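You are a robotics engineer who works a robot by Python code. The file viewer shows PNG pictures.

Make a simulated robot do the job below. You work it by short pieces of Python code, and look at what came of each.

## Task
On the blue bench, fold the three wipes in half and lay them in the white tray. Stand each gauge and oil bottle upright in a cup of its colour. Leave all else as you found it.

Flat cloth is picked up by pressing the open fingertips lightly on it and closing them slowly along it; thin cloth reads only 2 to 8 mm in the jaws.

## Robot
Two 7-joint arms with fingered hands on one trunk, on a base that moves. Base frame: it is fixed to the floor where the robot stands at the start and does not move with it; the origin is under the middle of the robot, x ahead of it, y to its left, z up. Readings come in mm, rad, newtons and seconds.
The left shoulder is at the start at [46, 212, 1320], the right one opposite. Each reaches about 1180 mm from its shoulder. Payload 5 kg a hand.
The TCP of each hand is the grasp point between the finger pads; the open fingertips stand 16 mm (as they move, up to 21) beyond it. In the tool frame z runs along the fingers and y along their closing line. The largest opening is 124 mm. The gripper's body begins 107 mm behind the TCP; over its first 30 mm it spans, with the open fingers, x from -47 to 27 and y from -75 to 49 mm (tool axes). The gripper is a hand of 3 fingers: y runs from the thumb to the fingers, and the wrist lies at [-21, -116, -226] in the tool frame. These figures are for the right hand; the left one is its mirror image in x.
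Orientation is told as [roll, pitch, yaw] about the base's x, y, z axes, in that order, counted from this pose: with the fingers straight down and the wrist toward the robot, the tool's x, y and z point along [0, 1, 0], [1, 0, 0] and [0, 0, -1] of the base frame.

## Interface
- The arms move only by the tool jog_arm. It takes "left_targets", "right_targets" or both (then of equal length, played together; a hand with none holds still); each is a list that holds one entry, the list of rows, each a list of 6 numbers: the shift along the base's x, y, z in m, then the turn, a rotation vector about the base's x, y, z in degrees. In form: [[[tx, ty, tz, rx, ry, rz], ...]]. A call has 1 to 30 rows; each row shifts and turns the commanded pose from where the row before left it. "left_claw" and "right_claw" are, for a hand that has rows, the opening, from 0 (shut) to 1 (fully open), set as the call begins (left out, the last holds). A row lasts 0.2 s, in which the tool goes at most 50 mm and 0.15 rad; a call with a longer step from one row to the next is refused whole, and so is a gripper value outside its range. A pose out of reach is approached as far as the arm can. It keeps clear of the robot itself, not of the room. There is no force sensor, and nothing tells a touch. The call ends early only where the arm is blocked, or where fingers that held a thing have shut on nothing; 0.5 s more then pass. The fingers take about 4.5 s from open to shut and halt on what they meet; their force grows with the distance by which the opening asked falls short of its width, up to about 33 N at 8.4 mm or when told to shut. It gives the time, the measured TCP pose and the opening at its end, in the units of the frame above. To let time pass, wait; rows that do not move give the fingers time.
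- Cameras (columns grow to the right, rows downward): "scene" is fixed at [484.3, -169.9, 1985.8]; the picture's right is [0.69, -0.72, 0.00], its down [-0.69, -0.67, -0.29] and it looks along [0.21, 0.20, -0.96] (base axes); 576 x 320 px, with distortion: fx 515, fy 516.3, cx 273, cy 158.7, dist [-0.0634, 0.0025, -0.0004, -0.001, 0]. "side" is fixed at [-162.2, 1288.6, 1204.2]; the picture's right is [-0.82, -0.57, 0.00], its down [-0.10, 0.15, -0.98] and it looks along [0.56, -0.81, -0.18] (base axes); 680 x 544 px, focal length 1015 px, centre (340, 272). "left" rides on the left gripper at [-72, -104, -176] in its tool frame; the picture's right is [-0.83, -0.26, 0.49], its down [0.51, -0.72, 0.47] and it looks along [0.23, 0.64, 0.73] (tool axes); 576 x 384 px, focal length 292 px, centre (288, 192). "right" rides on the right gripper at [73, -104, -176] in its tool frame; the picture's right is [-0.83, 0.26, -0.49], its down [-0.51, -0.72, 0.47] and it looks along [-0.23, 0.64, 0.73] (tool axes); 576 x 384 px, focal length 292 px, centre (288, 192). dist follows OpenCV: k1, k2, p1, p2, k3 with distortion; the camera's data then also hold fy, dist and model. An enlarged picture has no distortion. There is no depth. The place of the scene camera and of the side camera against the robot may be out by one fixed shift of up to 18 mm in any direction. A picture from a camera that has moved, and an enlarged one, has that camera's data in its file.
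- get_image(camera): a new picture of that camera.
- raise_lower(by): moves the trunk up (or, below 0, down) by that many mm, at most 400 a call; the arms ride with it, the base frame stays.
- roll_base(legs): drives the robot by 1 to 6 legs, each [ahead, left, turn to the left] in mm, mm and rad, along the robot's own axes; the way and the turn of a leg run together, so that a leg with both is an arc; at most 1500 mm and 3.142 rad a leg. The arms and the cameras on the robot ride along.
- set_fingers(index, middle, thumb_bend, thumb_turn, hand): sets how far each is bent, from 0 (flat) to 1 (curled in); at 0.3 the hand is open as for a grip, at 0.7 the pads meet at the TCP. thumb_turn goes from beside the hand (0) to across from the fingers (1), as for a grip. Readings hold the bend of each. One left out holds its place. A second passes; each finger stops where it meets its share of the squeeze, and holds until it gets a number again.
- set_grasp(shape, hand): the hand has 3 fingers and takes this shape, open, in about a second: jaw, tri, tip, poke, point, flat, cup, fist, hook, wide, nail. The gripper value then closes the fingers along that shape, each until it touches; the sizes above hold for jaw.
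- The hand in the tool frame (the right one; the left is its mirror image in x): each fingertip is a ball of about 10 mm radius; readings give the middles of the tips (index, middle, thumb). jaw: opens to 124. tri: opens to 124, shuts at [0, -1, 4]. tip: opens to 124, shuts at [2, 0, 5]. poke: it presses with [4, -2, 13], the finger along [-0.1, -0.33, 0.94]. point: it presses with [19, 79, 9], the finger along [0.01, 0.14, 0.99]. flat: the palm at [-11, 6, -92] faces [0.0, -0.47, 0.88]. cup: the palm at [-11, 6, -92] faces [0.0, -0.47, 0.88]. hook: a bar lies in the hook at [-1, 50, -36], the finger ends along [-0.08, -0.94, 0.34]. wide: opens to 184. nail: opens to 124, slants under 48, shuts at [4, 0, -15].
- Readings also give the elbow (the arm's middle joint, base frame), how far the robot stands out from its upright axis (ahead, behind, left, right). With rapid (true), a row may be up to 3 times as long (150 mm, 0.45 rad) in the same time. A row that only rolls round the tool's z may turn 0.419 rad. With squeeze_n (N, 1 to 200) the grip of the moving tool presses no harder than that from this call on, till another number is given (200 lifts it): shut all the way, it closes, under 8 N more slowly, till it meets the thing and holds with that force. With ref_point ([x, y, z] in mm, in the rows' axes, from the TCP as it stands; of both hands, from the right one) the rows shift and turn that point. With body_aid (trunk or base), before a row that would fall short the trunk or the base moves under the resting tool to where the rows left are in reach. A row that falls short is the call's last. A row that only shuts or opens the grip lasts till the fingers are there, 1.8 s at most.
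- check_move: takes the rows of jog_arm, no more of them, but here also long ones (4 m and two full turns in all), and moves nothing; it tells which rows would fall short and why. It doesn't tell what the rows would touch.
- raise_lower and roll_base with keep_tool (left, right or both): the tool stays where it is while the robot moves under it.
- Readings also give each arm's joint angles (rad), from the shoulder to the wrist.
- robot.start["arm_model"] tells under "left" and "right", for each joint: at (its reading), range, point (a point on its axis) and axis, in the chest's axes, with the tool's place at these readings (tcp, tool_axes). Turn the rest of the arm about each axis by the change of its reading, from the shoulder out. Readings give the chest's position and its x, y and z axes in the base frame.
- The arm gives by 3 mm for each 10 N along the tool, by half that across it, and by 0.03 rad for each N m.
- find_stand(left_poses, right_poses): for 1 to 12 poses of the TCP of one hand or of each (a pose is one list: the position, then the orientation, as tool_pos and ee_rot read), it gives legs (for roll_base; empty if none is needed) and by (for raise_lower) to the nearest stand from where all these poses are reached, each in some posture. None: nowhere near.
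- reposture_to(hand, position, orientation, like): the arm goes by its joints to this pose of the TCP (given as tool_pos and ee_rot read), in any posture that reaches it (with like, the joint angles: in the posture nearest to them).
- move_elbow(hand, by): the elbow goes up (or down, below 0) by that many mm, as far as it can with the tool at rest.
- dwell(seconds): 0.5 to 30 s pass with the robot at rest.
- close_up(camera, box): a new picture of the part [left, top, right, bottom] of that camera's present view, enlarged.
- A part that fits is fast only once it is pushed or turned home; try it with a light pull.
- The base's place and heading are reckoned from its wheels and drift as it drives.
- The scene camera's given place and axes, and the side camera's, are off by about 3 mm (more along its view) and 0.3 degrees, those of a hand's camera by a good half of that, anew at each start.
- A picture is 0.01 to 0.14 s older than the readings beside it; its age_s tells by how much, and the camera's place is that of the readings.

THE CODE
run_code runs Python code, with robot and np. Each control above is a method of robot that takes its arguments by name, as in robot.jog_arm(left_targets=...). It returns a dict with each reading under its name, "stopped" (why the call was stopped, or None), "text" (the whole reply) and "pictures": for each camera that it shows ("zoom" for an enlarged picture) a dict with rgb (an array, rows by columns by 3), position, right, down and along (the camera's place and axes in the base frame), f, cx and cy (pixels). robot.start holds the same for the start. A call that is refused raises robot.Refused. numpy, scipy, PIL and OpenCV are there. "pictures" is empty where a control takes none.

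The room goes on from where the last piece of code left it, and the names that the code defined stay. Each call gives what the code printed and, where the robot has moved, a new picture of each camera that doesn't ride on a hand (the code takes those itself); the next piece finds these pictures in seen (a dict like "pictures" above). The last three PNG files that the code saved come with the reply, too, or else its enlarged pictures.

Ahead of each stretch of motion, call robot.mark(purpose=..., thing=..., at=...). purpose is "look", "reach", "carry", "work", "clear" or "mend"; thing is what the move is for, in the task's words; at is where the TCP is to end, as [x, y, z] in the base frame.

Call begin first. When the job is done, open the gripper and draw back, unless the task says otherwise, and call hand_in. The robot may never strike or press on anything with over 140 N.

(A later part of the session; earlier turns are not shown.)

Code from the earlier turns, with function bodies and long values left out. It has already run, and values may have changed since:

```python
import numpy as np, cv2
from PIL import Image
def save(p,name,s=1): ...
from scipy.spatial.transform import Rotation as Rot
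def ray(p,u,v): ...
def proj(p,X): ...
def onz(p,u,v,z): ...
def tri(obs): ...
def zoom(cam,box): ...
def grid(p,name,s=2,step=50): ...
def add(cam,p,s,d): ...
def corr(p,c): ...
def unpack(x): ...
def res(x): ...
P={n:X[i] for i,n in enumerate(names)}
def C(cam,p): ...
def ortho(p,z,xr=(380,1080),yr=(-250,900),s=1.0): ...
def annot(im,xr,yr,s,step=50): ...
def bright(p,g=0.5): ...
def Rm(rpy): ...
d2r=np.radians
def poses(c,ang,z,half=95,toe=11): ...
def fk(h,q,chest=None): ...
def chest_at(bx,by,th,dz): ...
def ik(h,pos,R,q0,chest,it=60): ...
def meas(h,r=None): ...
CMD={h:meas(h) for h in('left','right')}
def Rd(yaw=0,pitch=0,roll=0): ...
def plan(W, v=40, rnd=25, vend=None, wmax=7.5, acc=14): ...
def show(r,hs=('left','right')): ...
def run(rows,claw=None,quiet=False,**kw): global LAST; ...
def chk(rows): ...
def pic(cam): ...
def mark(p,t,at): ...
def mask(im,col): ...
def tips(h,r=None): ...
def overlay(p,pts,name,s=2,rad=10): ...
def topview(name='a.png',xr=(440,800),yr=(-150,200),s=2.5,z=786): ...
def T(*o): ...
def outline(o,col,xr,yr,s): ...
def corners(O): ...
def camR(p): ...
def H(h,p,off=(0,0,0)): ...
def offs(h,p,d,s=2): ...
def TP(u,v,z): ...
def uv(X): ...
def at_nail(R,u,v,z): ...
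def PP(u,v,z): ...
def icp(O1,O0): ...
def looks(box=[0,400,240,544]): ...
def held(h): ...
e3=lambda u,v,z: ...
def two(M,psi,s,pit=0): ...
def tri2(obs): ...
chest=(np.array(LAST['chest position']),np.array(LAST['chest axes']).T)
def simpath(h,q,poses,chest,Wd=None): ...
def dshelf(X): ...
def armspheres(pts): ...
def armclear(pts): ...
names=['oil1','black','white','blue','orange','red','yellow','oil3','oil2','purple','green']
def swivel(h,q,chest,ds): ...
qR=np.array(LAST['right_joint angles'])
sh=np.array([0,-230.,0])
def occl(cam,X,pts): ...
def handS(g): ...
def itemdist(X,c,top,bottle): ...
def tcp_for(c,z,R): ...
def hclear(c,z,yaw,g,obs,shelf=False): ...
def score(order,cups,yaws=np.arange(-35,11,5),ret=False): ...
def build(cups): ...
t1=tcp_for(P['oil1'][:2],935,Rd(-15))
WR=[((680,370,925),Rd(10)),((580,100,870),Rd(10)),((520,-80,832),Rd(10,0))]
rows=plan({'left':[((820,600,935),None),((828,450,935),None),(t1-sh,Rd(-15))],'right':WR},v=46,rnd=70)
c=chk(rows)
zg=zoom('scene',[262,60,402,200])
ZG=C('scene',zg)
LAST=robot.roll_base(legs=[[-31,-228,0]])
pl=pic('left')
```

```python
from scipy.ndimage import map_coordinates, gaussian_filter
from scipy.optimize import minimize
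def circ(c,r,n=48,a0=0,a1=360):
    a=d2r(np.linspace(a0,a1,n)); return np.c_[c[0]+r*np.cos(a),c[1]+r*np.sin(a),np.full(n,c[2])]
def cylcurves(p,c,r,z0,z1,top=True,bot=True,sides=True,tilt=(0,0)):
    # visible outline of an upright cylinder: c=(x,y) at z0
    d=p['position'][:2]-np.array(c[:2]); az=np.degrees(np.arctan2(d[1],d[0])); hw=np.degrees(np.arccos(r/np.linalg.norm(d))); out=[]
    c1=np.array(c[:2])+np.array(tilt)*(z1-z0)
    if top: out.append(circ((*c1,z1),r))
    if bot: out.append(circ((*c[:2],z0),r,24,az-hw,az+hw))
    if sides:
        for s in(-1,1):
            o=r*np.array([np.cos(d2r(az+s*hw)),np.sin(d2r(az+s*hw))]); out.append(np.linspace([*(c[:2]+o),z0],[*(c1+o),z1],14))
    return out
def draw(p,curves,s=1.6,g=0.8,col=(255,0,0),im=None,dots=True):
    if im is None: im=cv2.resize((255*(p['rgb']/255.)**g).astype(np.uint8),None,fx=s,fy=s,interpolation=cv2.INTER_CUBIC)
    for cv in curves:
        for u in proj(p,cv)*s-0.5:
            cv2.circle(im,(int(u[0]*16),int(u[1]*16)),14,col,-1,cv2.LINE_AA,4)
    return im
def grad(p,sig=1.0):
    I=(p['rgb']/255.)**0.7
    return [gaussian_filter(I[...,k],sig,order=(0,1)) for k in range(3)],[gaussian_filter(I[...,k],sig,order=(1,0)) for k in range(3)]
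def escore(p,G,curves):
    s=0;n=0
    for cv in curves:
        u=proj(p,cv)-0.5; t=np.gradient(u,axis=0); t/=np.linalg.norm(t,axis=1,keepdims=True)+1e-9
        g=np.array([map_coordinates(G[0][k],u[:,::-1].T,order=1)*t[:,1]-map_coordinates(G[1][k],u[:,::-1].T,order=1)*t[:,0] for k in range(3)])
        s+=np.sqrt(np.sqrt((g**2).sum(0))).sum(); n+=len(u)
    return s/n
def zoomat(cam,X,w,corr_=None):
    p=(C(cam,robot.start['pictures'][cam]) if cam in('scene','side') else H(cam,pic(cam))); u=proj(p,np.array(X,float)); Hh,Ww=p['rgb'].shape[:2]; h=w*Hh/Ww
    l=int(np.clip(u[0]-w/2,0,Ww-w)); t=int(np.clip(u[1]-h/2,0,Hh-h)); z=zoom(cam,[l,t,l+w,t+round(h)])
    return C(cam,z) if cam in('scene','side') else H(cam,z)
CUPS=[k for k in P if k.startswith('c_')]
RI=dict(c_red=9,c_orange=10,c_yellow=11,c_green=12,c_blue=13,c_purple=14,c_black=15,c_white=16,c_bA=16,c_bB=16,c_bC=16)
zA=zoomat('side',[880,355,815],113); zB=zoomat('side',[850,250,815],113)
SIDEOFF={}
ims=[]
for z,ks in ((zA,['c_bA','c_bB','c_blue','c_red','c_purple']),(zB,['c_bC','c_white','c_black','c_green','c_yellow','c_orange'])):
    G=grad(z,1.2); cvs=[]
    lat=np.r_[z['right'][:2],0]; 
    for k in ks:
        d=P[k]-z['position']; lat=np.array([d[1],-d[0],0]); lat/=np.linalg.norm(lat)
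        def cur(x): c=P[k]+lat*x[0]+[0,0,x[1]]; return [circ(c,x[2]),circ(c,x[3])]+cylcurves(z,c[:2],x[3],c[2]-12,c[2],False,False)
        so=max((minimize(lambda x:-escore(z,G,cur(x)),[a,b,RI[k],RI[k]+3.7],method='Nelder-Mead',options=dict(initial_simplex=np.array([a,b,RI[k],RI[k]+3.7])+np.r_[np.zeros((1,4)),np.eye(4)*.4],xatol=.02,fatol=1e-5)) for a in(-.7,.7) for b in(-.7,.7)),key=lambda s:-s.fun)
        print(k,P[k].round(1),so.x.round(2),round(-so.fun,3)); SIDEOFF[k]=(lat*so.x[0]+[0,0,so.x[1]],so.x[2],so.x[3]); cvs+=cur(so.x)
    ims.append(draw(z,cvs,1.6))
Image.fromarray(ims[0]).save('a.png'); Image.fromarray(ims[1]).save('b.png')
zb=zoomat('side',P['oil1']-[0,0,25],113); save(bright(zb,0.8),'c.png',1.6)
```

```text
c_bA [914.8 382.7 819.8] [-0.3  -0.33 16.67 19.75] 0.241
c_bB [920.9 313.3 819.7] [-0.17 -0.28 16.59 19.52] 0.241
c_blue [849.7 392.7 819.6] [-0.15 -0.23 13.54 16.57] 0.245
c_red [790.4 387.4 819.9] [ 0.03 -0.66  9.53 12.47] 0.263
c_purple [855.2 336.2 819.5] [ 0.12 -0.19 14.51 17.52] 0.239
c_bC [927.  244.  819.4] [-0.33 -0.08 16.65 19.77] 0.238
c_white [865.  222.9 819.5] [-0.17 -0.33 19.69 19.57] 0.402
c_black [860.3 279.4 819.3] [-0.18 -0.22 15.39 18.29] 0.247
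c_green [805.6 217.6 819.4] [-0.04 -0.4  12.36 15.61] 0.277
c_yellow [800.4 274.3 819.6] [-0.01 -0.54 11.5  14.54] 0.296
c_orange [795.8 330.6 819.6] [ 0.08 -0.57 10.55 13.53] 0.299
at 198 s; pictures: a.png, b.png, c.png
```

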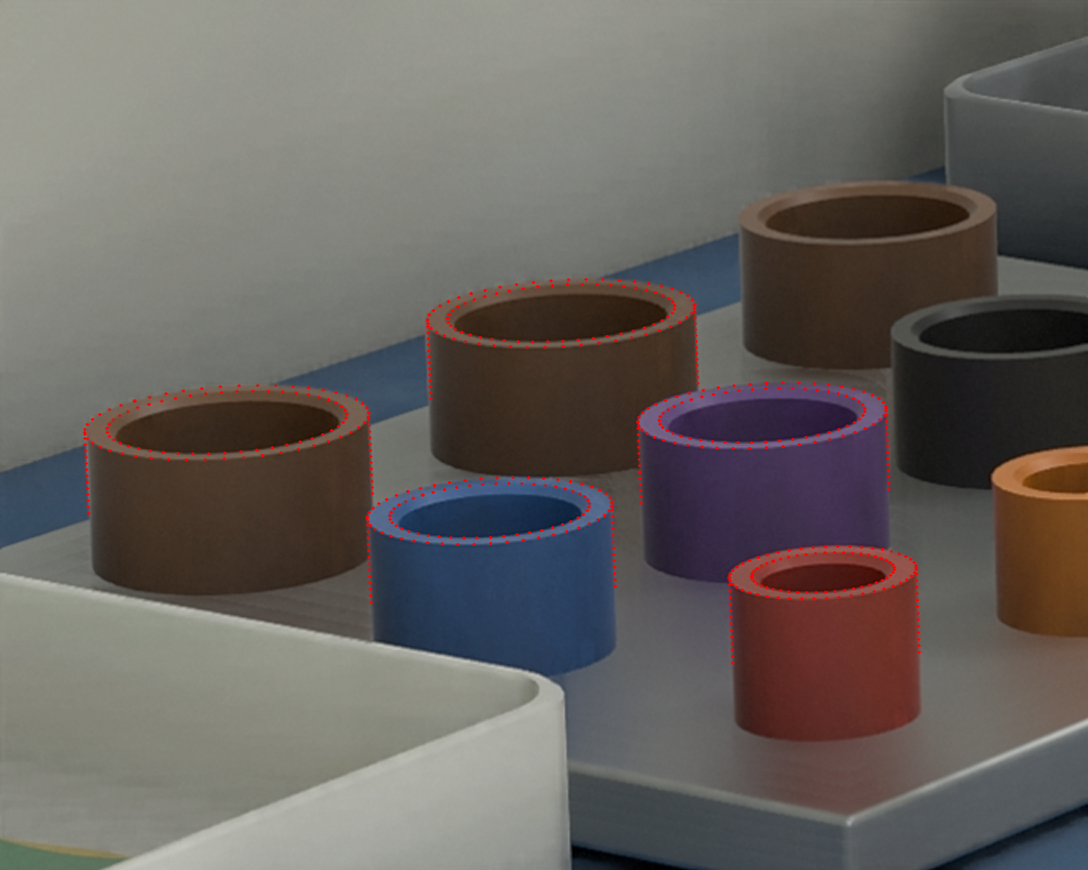

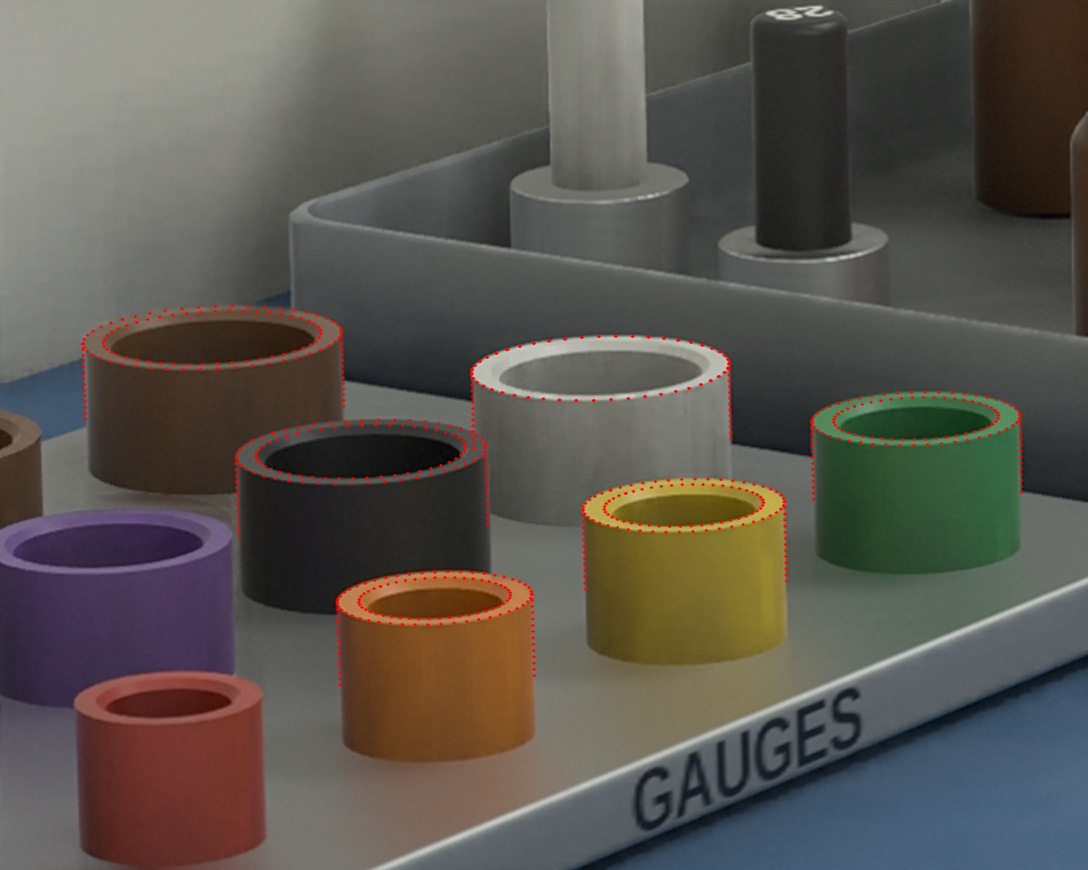

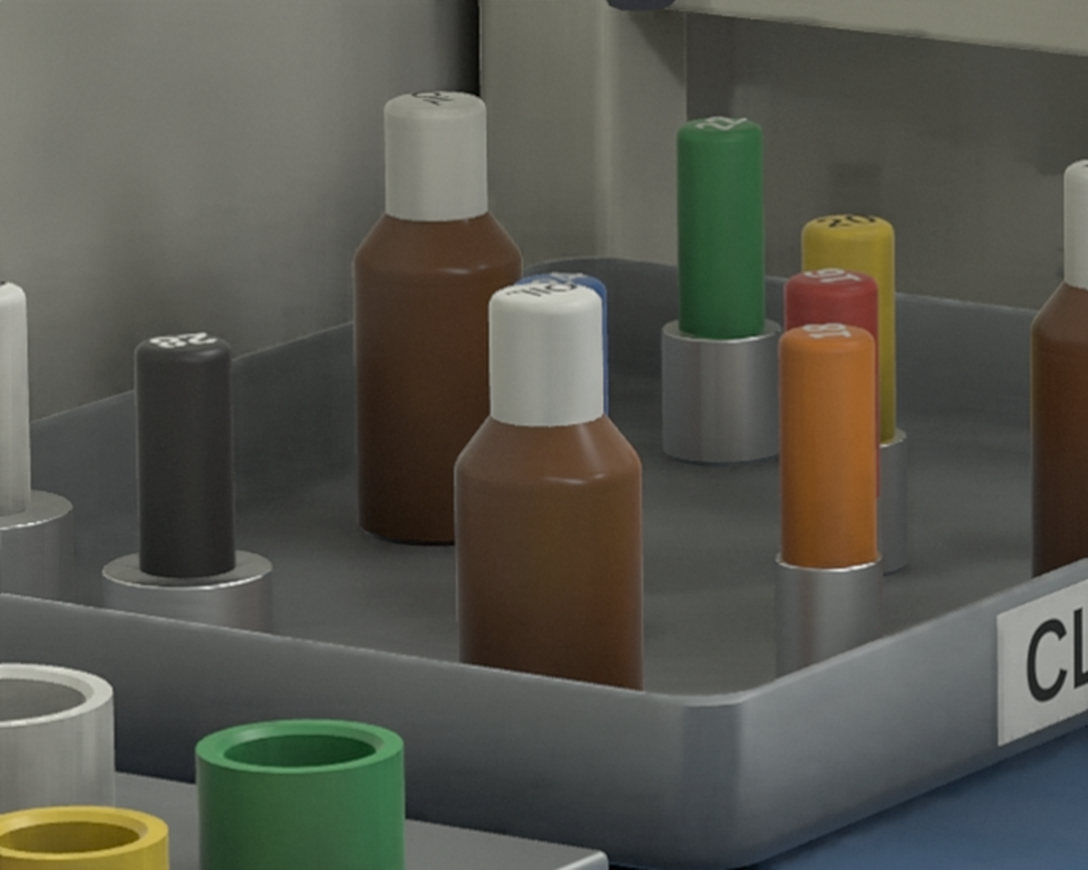

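```python
def nm(f,x0,st):
    x0=np.array(x0,float); return minimize(f,x0,method='Nelder-Mead',options=dict(initial_simplex=x0+np.r_[np.zeros((1,len(x0))),np.diag(st)],xatol=.01,fatol=1e-5,maxiter=3000))
G=grad(zb,1.2); cvs=[]
for k,r0,z0,z1,kw in (('oil2',15,789,836,dict(top=False)),('oil2',9,847,864,dict(top=False)),('green',11,788.5,810.5,dict(top=False)),('green',8,811,848,dict(top=False))):
    d=P[k]-zb['position']; lat=np.array([d[1],-d[0]]); lat/=np.linalg.norm(lat)
    cur=lambda x: cylcurves(zb,P[k][:2]+lat*x[0],x[1],x[2],z1,**kw)
    so=min((nm(lambda x:-escore(zb,G,cur(x)),[0,r0,z0+b],[.4,.4,.5]) for b in(-1.5,0,1.5)),key=lambda s:s.fun); print(k,P[k],so.x.round(2),round(-so.fun,3)); cvs+=cur(so.x)
cvs+=[circ(P[k],7.5) for k in('green','oil2','oil1','black','orange')]
Image.fromarray(draw(zb,cvs)).save('a.png')
# hand offset from the tops seen by the hand camera
zh=zoom('left',[300,80,540,320]); hz=H('left',zh); G=grad(zh,1.2)
def cur(x):
    out=[]
    for k in('oil1','oil3','oil2','orange','red','yellow','blue','purple','green'):
        c=P[k]+x; b=k.startswith('oil')
        out+=cylcurves(hz,c[:2],9.1 if b else 7.9,c[2]-(20 if b else 40),c[2]-2,False,True,True)
        d=hz['position'][:2]-c[:2]; az=np.degrees(np.arctan2(d[1],d[0])); out.append(circ(c-[0,0,1.2],8.5 if b else 7.3,16,az+100,az+260))
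    return out
so=min((nm(lambda x:-escore(hz,G,cur(x)),[a,b,0],[.7,.7,.7]) for a in(-2,0) for b in(-1,1)),key=lambda s:s.fun); print('object in told frame - map',so.x.round(2),-so.fun)
Image.fromarray(draw(hz,cur(so.x),2)).save('b.png')
OFF=so.x.copy()
zt=zoomat('side',meas('left')[0],113); overlay(zt,tips('left')-OFF,'c.png',1.6,10.5)
```

```text
oil2 [960.37   5.36 867.12] [  0.16  14.48 789.41] 0.14
oil2 [960.37   5.36 867.12] [  0.03   8.93 846.68] 0.311
green [956.29 -69.09 850.7 ] [ -0.45  10.88 789.85] 0.204
green [956.29 -69.09 850.7 ] [ -0.3    7.58 812.  ] 0.271
object in told frame - map [-0.44  2.4   1.66] 0.30096195033015816
at 198 s; pictures: a.png, b.png, c.png
```

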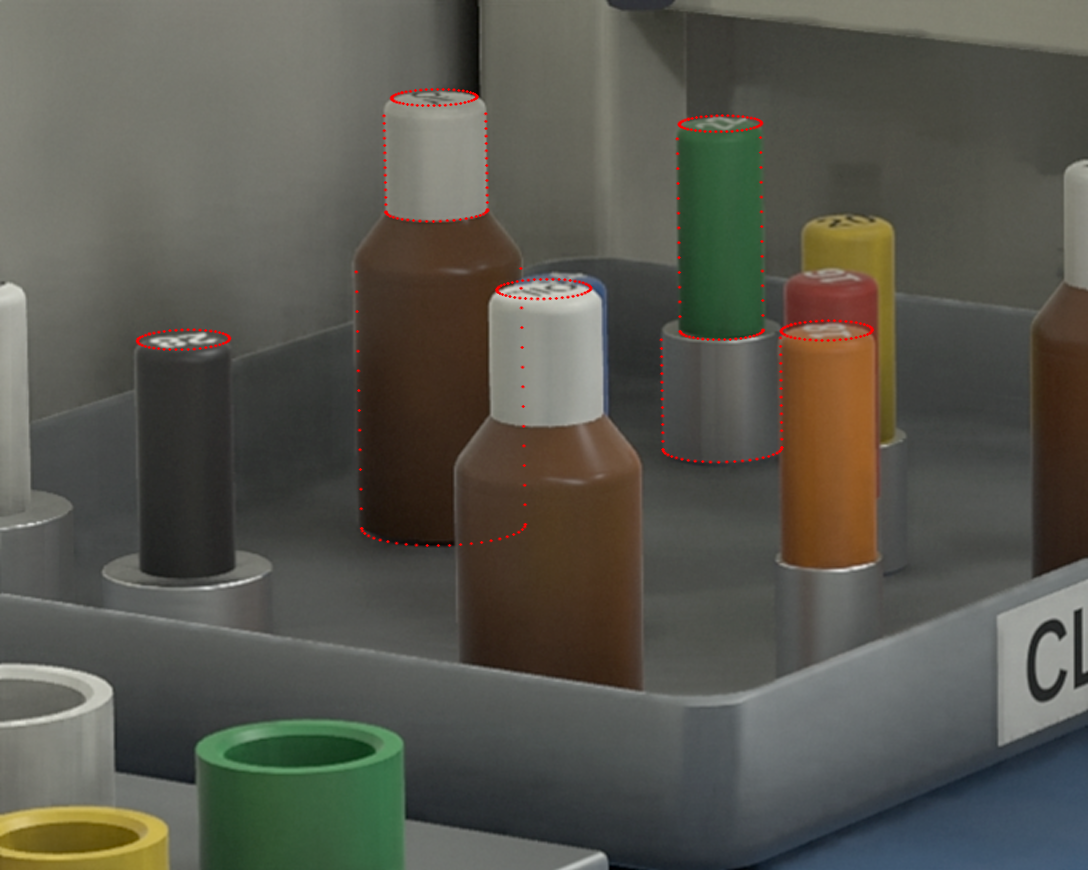

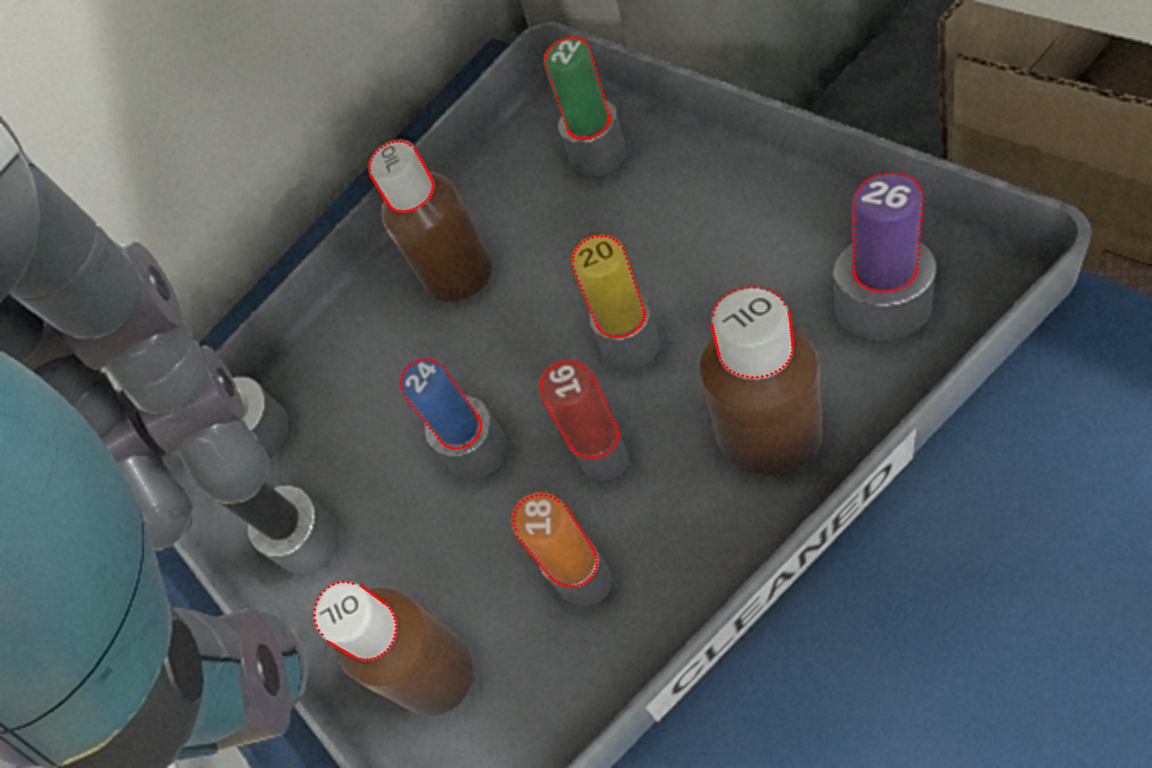

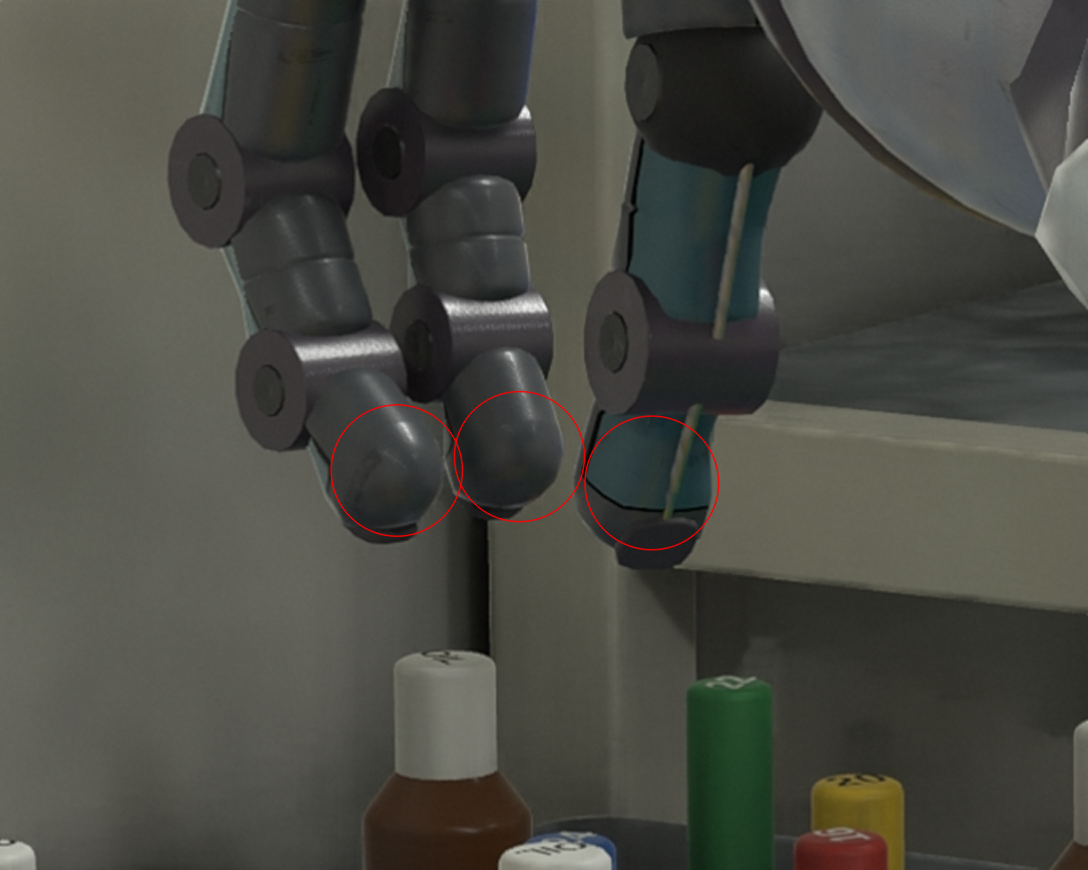

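```python
AX=np.array([3.2,2.4,0]); OFF=np.array([-1.0,1.8,1.0])
R1=Rd(-15); g1=tcp_for(P['oil1'][:2]+OFF[:2],863.5,R1)
mark('reach','oil bottle',g1)
r=run(plan({'left':[(g1+[0,0,25],R1),(g1,None)]},v=25,rnd=10,acc=10,vend=5))
def three(X,ws=113,wc=96,wh=110):
    return zoomat('side',X,ws),zoomat('scene',X,wc),zoomat('left',X,wh)
Z=three(P['oil1']-[0,0,10])
for z,n,o in zip(Z,('a.png','b.png','c.png'),(OFF,OFF,0)): overlay(z,tips('left')-o,n,1.5,9.6)
```

```text
t 199.6 stopped None
  left [837.3 116.7 863.4] err [ 0.1  0.5 -0.1] rot [  0.   0. -15.] gap 28.8 bend [0.61, 0.61, 0.61, 1.0] tips [[-8.4, 23.9, 5.4], [14.9, 24.5, 5.2], [0.4, -25.2, 2.2]] elbow [367.0, 389.9, 967.0]
at 200 s; pictures: scene, side, a.png, b.png, c.png
```

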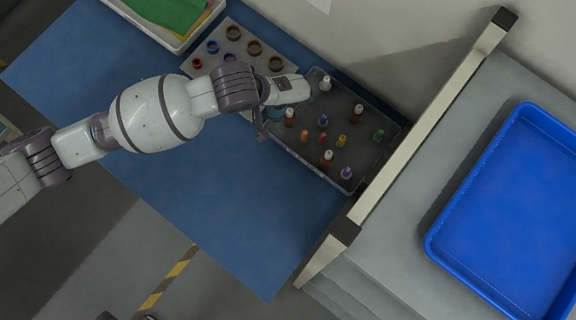

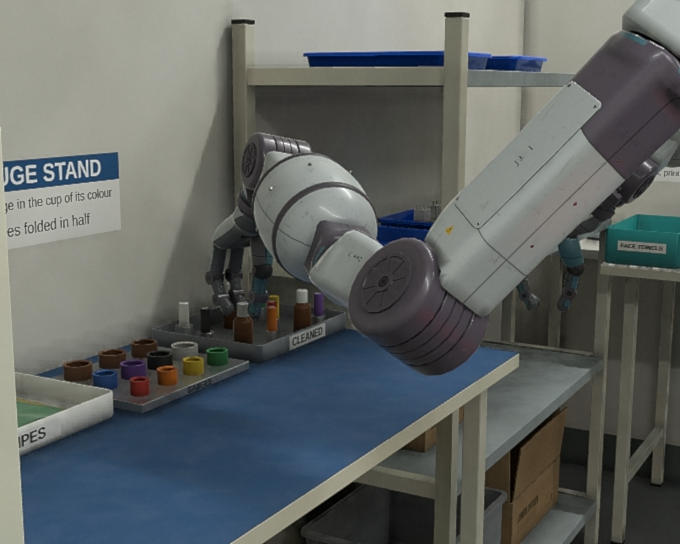

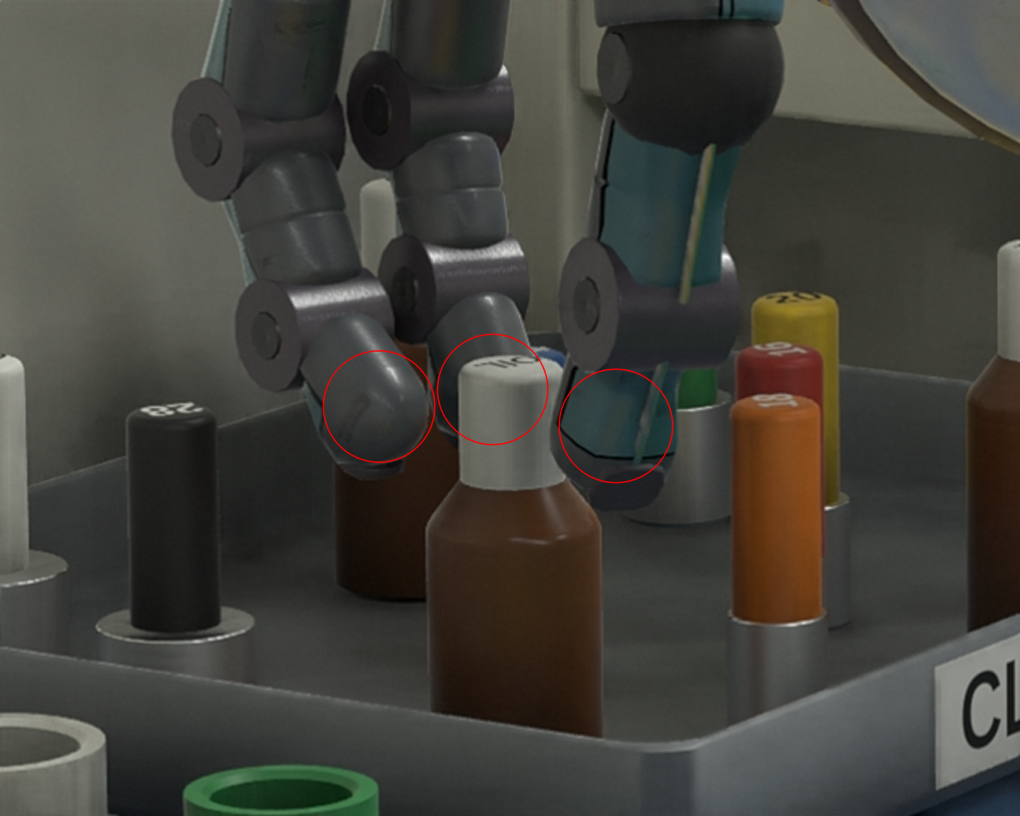

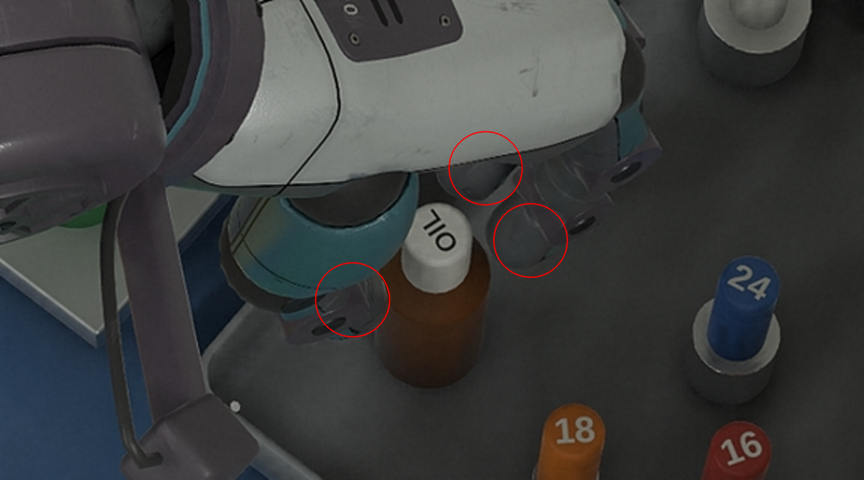

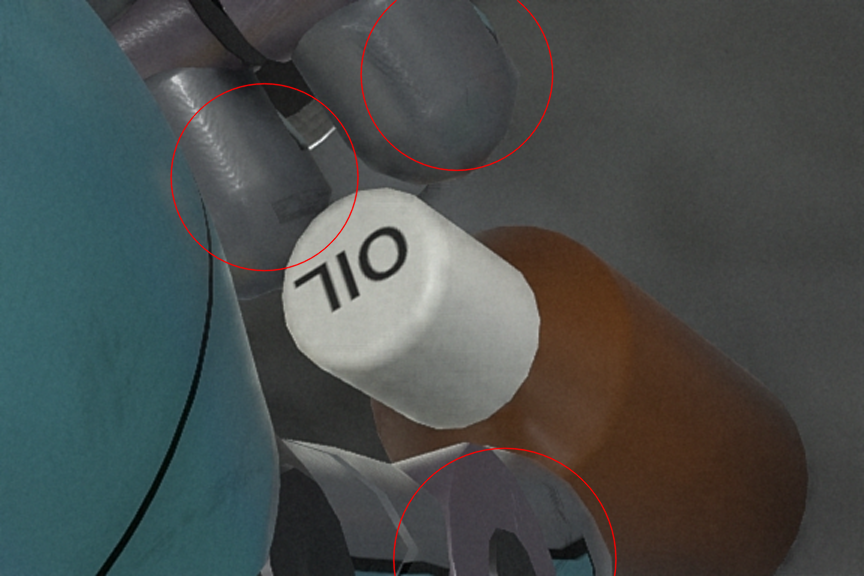

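```python
OFF=np.array([-0.4,-0.5,0.5])
g1=tcp_for(P['oil1'][:2]+OFF[:2],863.5,R1); d=g1-CMD['left'][0]
r=run({'left':np.array([np.r_[d/1000,0,0,0]]+[np.zeros(6)]*3)},claw=0.0,squeeze_n=8); print(r['text'][:300])
Z=three(P['oil1']-[0,0,25])
def outline_item(p,n,c,zb_,tilt=(0,0)):
    c=np.array(c[:2],float); t=np.array(tilt,float)
    if n.startswith('oil'):
        return cylcurves(p,c+t*1.2,14.7,zb_+1.2,zb_+47,False,True,True,t)+cylcurves(p,c+t*58,9,zb_+58,zb_+75,False,True,True,t)
    rf=RI['c_'+n]-1
    return cylcurves(p,c,rf,zb_+.3,zb_+22,False,True,True,t)+cylcurves(p,c+t*22.5,7.6,zb_+22.5,zb_+45,False,True,True,t)
for z,n,o in zip(Z,('a.png','b.png','c.png'),(0,0,np.array([-0.44,2.4,1.66]))):
    c=np.r_[P['oil1'][:2],788.8]+o; Image.fromarray(draw(z,outline_item(z,'oil1',c,c[2]),1.5)).save(n)
```

```text
t 200.9 stopped None
  left [837.9 114.4 863.7] err [0.1 0.5 0.2] rot [ -0.1  -0.1 -15. ] gap 9.0 bend [0.67, 0.68, 0.66, 1.0] tips [[-8.4, 13.3, 5.0], [15.2, 10.7, 5.2], [0.0, -17.6, 3.7]] elbow [368.9, 387.8, 966.9]
time_s: 200.9
left_tool_pos: [837.9, 114.4, 863.7]
left_ee_rot: [-0.002, -0.002, -0.262]
left_finger_gap: 9.0
left_shape: jaw
left_bend: [0.67, 0.68, 0.66, 1.0]
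left_fingertips: [[-8.4, 13.3, 5.0], [15.2, 10.7, 5.2], [0.0, -17.6, 3.7]]
left_joint angles: [0.969, 0.309, -0.707, 1.621, 0.447, -1.302,
at 201 s; pictures: scene, side, a.png, b.png, c.png
```

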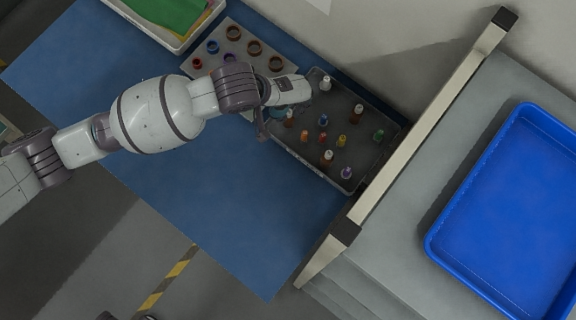

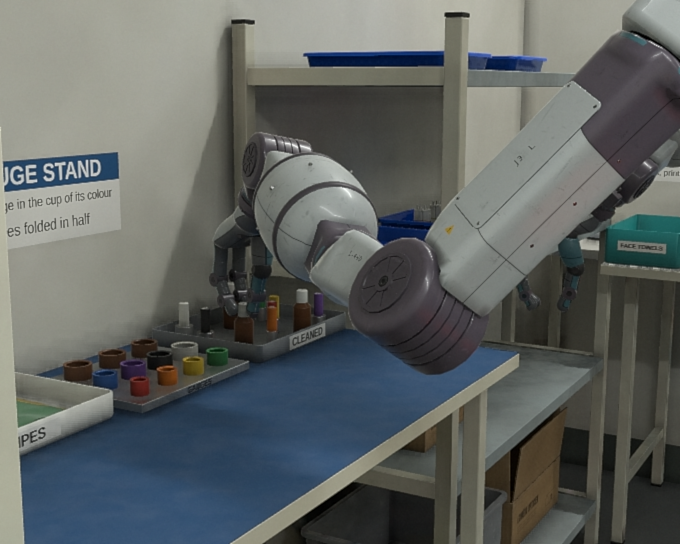

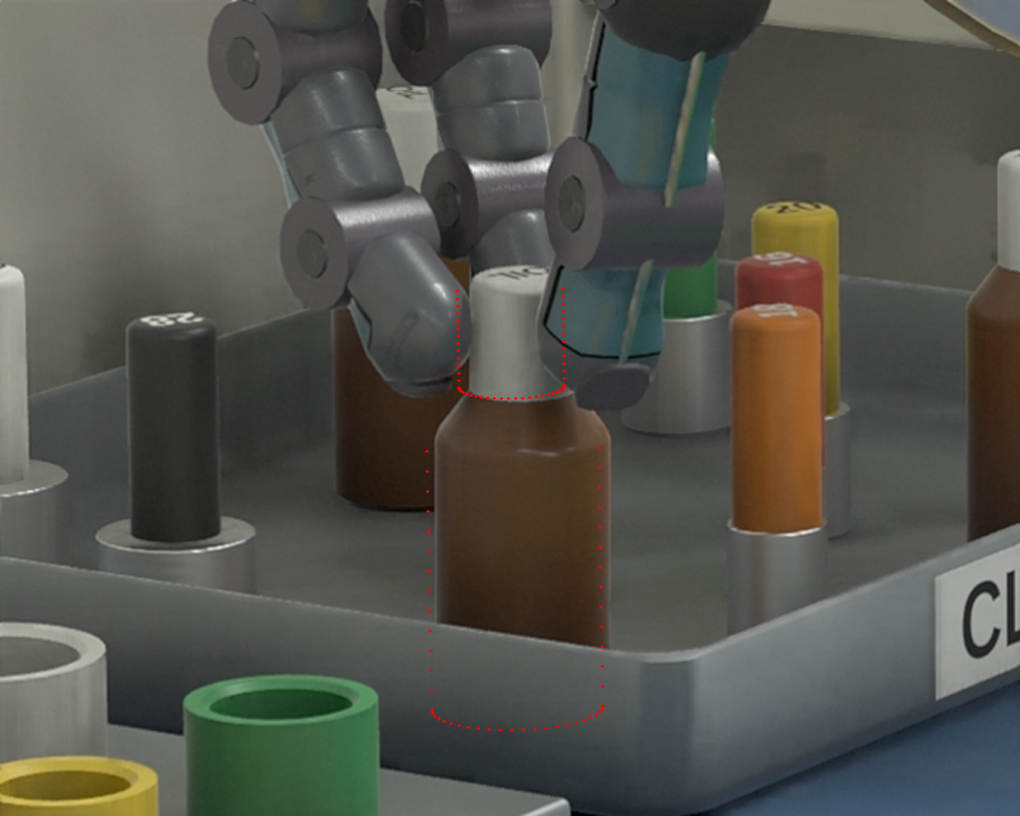

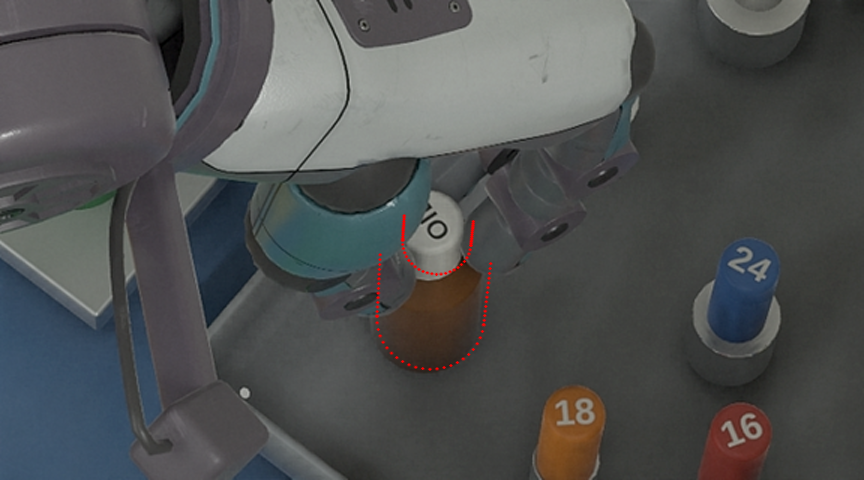

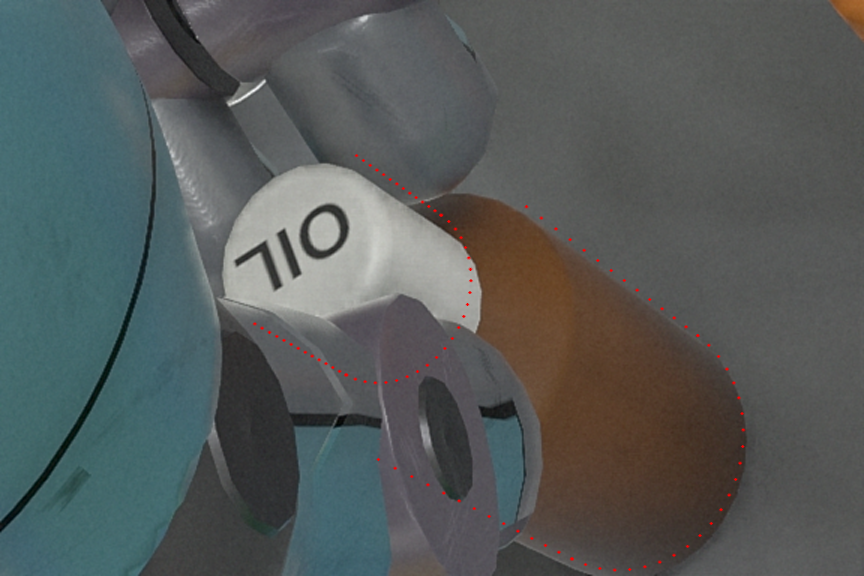

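```python
def fit_item(n,Zs,x0,wts=(1,1),grid=2.0):
    Gs=[grad(z,1.3) for z in Zs]; b=n.startswith('oil')
    def cur(z,x):
        o=outline_item(z,n,x[:2],x[2],x[3:5]/50)
        return o[:3] if b else o
    f=lambda x:-sum(w*escore(z,G,cur(z,x)) for z,G,w in zip(Zs,Gs,wts))
    x0=np.array(x0,float); st=[x0+[a,b_,c,0,0] for a in np.arange(-2,2.1,1)*grid/2*1.5 for b_ in np.arange(-2,2.1,1)*grid/2*1.5 for c in(-1,0,1)]
    st.sort(key=f)
    so=min((nm(f,s,[.5,.5,.5,.6,.6]) for s in st[:4]),key=lambda s:s.fun); so=nm(f,so.x,[.2]*5)
    return so.x,-so.fun,[cur(z,so.x) for z in Zs]
def cupcurves(k): return [circ(P[k],RI[k]+3.55,64)]
def hoverlook(n,k,x0,hand=True):
    X=P[k]+[0,0,18]; Z=[zoomat('side',X,100),zoomat('scene',P[k]+[0,0,5],64)]
    x,s,cv=fit_item(n,Z,x0)
    cup=P[k][:2]+SIDEOFF[k][0][:2]
    print(n,'foot',x[:3].round(2),'minus cup',(x[:2]-cup).round(2),'above rim',round(x[2]-819.3,1),'tilt deg',np.degrees(x[3:]/50).round(2),'score',round(s,3))
    ims=[draw(z,cupcurves(k),1.4,col=(0,255,255),im=draw(z,c,1.4)) for z,c in zip(Z,cv)]
    zh=zoomat('left',X-[0,0,10],100); ih=draw(zh,[],1.0)
    a=ims[0][:,130:-130]; b=ims[1][:,130:-130]; ih=cv2.resize(ih,(b.shape[1],int(ih.shape[0]*b.shape[1]/ih.shape[1])))
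    col=np.vstack([b,ih]); col=cv2.resize(col,(int(col.shape[1]*a.shape[0]/col.shape[0]),a.shape[0]),interpolation=cv2.INTER_AREA)
    Image.fromarray(np.hstack([a,col])).save('a.png')
    return x,cup
k='c_bC'; p0=CMD['left'][0]; foot0=np.r_[P['oil1'][:2]+[-0.8,0.2],788.9]
hv=p0+np.r_[P[k][:2],824.5]-foot0
mark('carry','oil bottle',hv-[0,0,25])
rows=plan({'left':[(p0+[0,0,55],None),(hv+[0,0,22],None),(hv,None)]},v=32,rnd=24,acc=10,vend=4); print(len(rows['left']))
r=run(rows)
x,cup=hoverlook('oil1',k,np.r_[P[k][:2],824.5,-1.5,0.3])
```

```text
12
t 203.7 stopped None
  left [924.5 241.2 898.5] err [ 0.3  0.4 -0.6] rot [ -0.1  -0.1 -15. ] gap 9.4 bend [0.67, 0.69, 0.66, 1.0] tips [[-8.4, 13.3, 5.0], [15.6, 12.6, 3.7], [0.7, -15.8, 3.2]] elbow [407.1, 422.0, 1021.9]
oil1 foot [925.84 245.99 824.57] minus cup [-1.38  1.76] above rim 5.3 tilt deg [ 0.86 -2.06] score 0.397
at 204 s; pictures: scene, side, a.png
```

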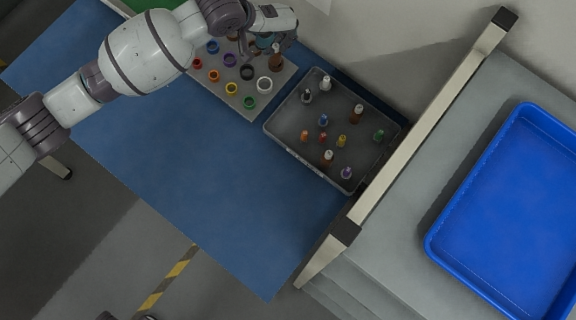

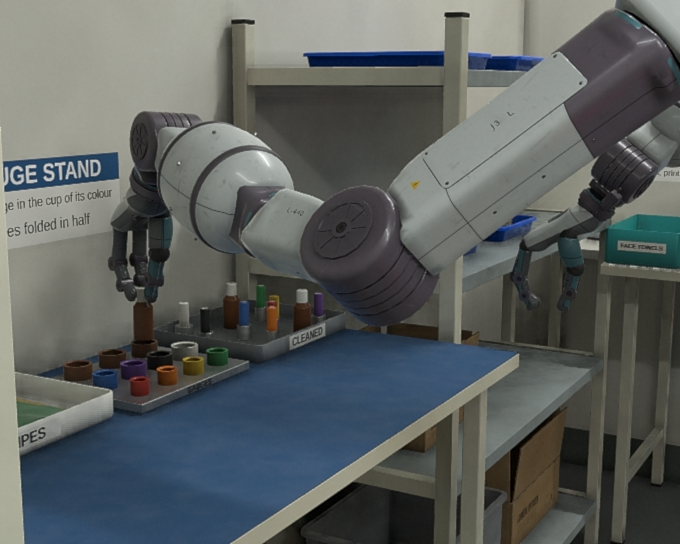

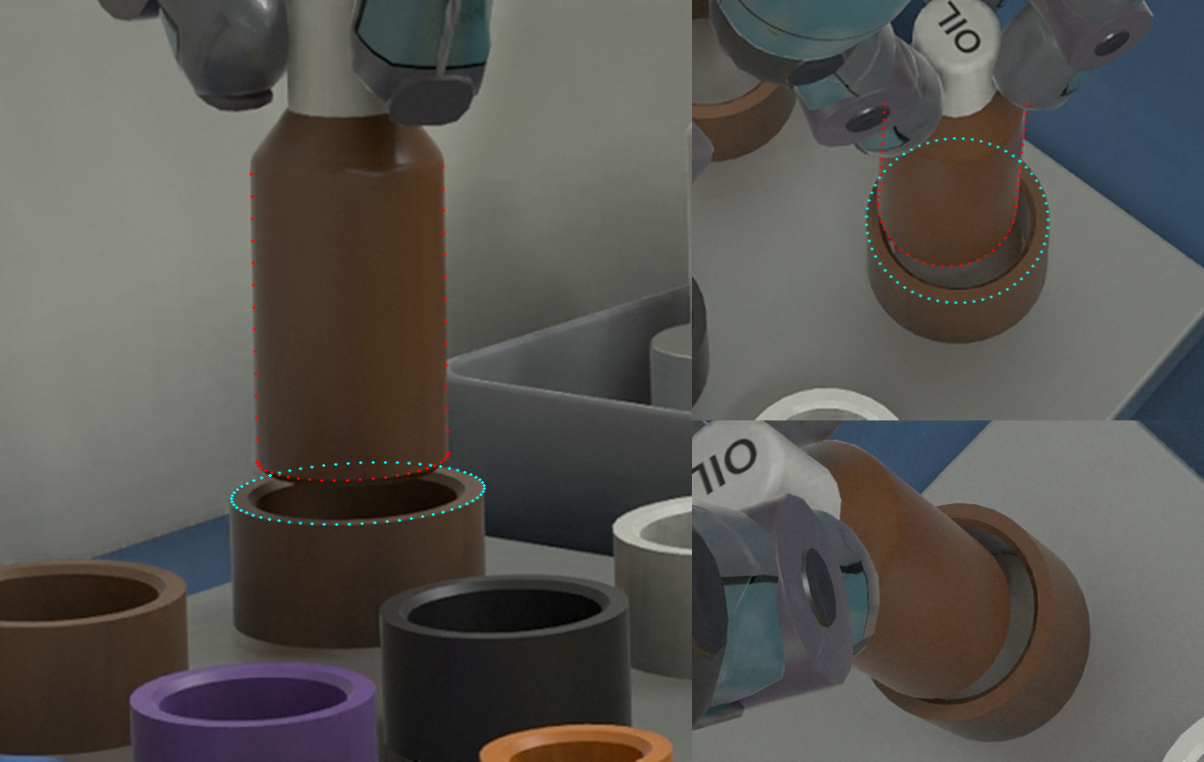

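```python
def insert_plan(x,cup,depth,v=5):
    p0,R0_=CMD['left']; pm,Rm_=meas('left')
    dR=Rot.from_rotvec([x[4]/50,-x[3]/50,0]).as_matrix()
    arm=pm-(x[:3]+OFF)   # foot -> TCP
    top=p0+(dR@arm-arm)+np.r_[cup-x[:2],0]; h=x[2]-819.3
    W=[(top-[0,0,max(h-3,0)],dR@R0_),(top-[0,0,h+depth],None)]
    a=plan({'left':W[:1]},v=v,rnd=0,acc=4,wmax=2)['left']
    n=int(np.ceil((W[0][0][2]-W[1][0][2])/v))+1; w=np.ones(n); w[0]=.5; w[-1]=.5; w/=w.sum()
    b=np.outer(w,np.r_[(W[1][0]-W[0][0])/1000,0,0,0])
    return {'left':np.vstack([a,b])}
rows=insert_plan(x,cup,7); print(rows['left'].round(4)*[1000,1000,1000,1,1,1])
r=run(rows)
Z=[zoomat('side',P[k]+[0,0,18],100),zoomat('scene',P[k]+[0,0,5],64)]
a=draw(Z[0],outline_item(Z[0],'oil1',cup,812.3),1.3); b=draw(Z[1],outline_item(Z[1],'oil1',cup,812.3),1.3)
Image.fromarray(a).save('a.png'); Image.fromarray(b).save('b.png')
```

```text
[[ 0.2   0.5  -1.2  -1.14 -0.47 -0.  ]
 [ 0.1   0.4  -1.   -0.92 -0.38  0.  ]
 [ 0.    0.   -2.5   0.    0.    0.  ]
 [ 0.    0.   -5.    0.    0.    0.  ]
 [ 0.    0.   -2.5   0.    0.    0.  ]]
t 205.1 stopped None
  left [925.  242.4 887.1] err [0.5 0.7 0.2] rot [ -1.7  -1.2 -15. ] gap 9.4 bend [0.67, 0.69, 0.66, 1.0] tips [[-8.4, 13.3, 5.0], [15.6, 12.6, 3.7], [0.7, -15.8, 3.2]] elbow [399.9, 423.0, 1015.2]
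at 205 s; pictures: scene, side, a.png, b.png
```

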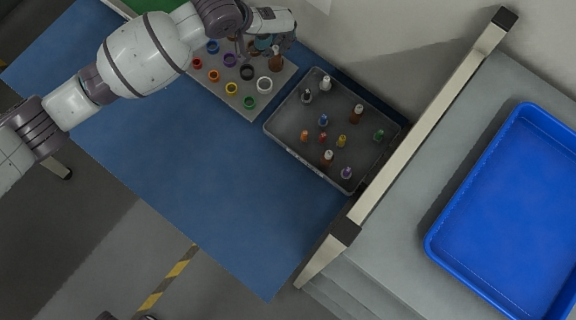

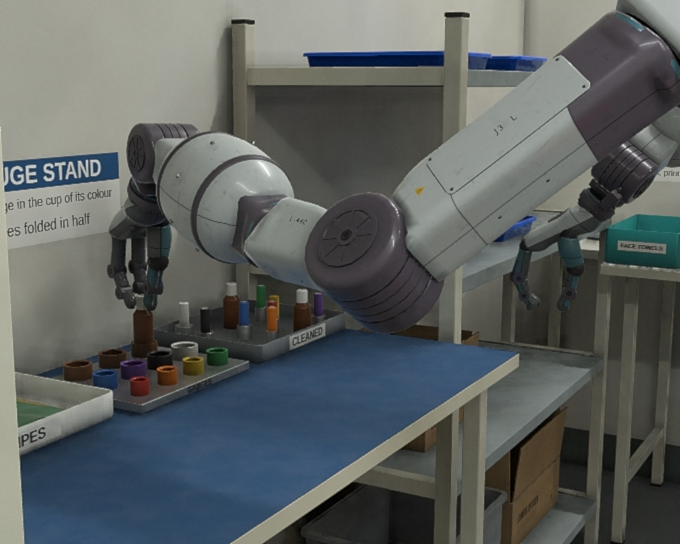

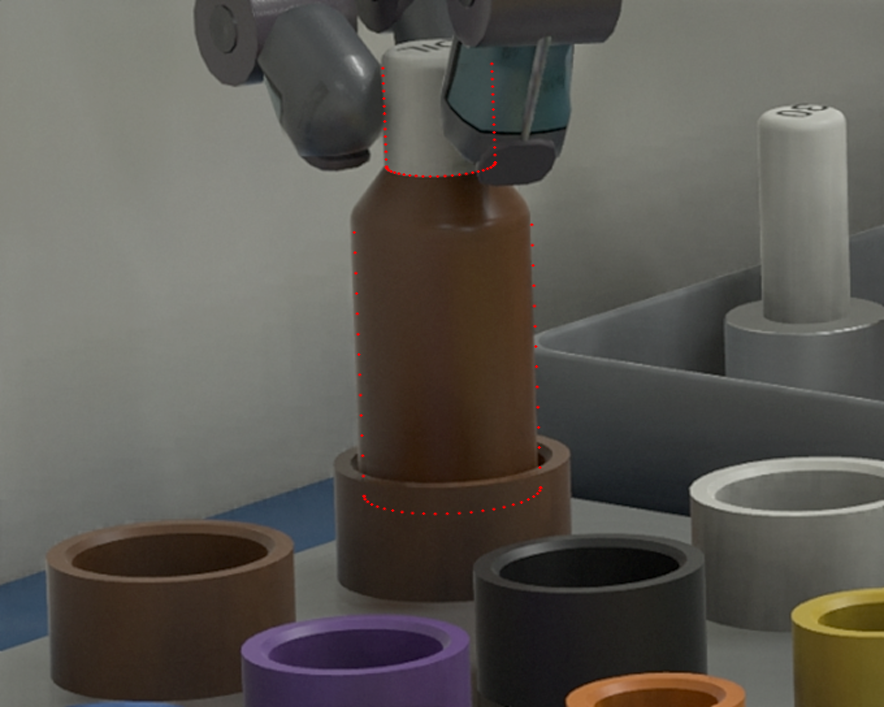

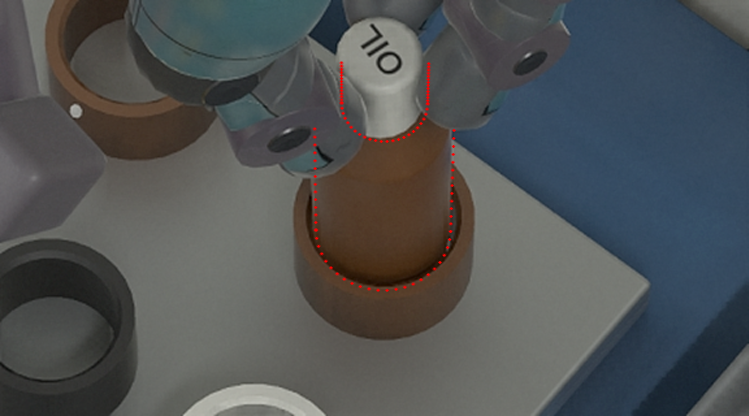

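```python
AX=np.array([2.6,0.8,0])
r=run({'left':np.outer([.3,.45,.25],[0,0,-0.0131,0,0,0])})
def release_go(n,yaw,ztr,via=None,thing=None):
    p0=CMD['left'][0].copy(); b=n.startswith('oil')
    R=Rd(yaw); g=tcp_for(P[n][:2]+OFF[:2],(863.5 if b else 845.5),R)
    mark('clear',CUR,p0+[0,0,35])
    run({'left':np.array([[0,0,0,0,0,0]]*2+[[0,0,0.001,0,0,0]])},claw=0.23,quiet=True)
    mark('reach',thing or ('oil bottle' if b else n+' gauge'),g)
    a=np.r_[p0[:2],ztr]; c=np.r_[g[:2],max(ztr-8,g[2]+42)]
    W=[(p0+[0,0,30],None),(a+(c-a)*0.08+[0,0,4],None)]+(via or [])+[(c+(a-c)*0.06,R),(g+[0,0,28],None),(g,None)]
    rows=plan({'left':W},v=40,rnd=16,acc=12,vend=6); return rows,g
def clearance(rows,obs,gap=28,item=None):
    p,R=CMD['left']; S=handS(gap); m=(99,None); ms=99
    for i,w in enumerate(rows['left']):
        for _ in range(5):
            p=p+w[:3]*200; R=Rot.from_rotvec(d2r(w[3:])/5).as_matrix()@R; X=S[:,:3]@R.T+p-OFF
            for nme,o in obs.items():
                d=(itemdist(X,*o)-S[:,3]).min()
                if item is not None:
                    fb=p-OFF+R@AX-[0,0,item[0]]; ring=circ(fb,item[1],16); d=min(d,itemdist(ring,*o).min())
                if d<m[0]: m=(round(d,1),nme,i)
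            ms=min(ms,(dshelf(X)-S[:,3]).min())
    return m,round(ms,1)
WHERE={n:(P[n][:2].copy(),867 if n.startswith('oil') else 851,n.startswith('oil')) for n in names}
def placed(n,k): WHERE[n]=(P[k][:2].copy(),877.6 if n.startswith('oil') else 861.5,n.startswith('oil'))
placed('oil1','c_bC'); CUR='oil bottle'
rows,g=release_go('white',12,905)
print(len(rows['left']),clearance(rows,WHERE)); 
```

```text
t 206.1 stopped None
  left [925.  241.8 873.9] err [0.5 0.1 0.1] rot [ -1.7  -1.2 -15. ] gap 9.4 bend [0.67, 0.69, 0.66, 1.0] tips [[-8.4, 13.3, 5.0], [15.6, 12.6, 3.7], [0.7, -15.8, 3.2]] elbow [398.2, 420.0, 1011.0]
10 ((np.float64(4.8), 'oil1', 0), 99)
at 208 s; pictures: scene, side
```

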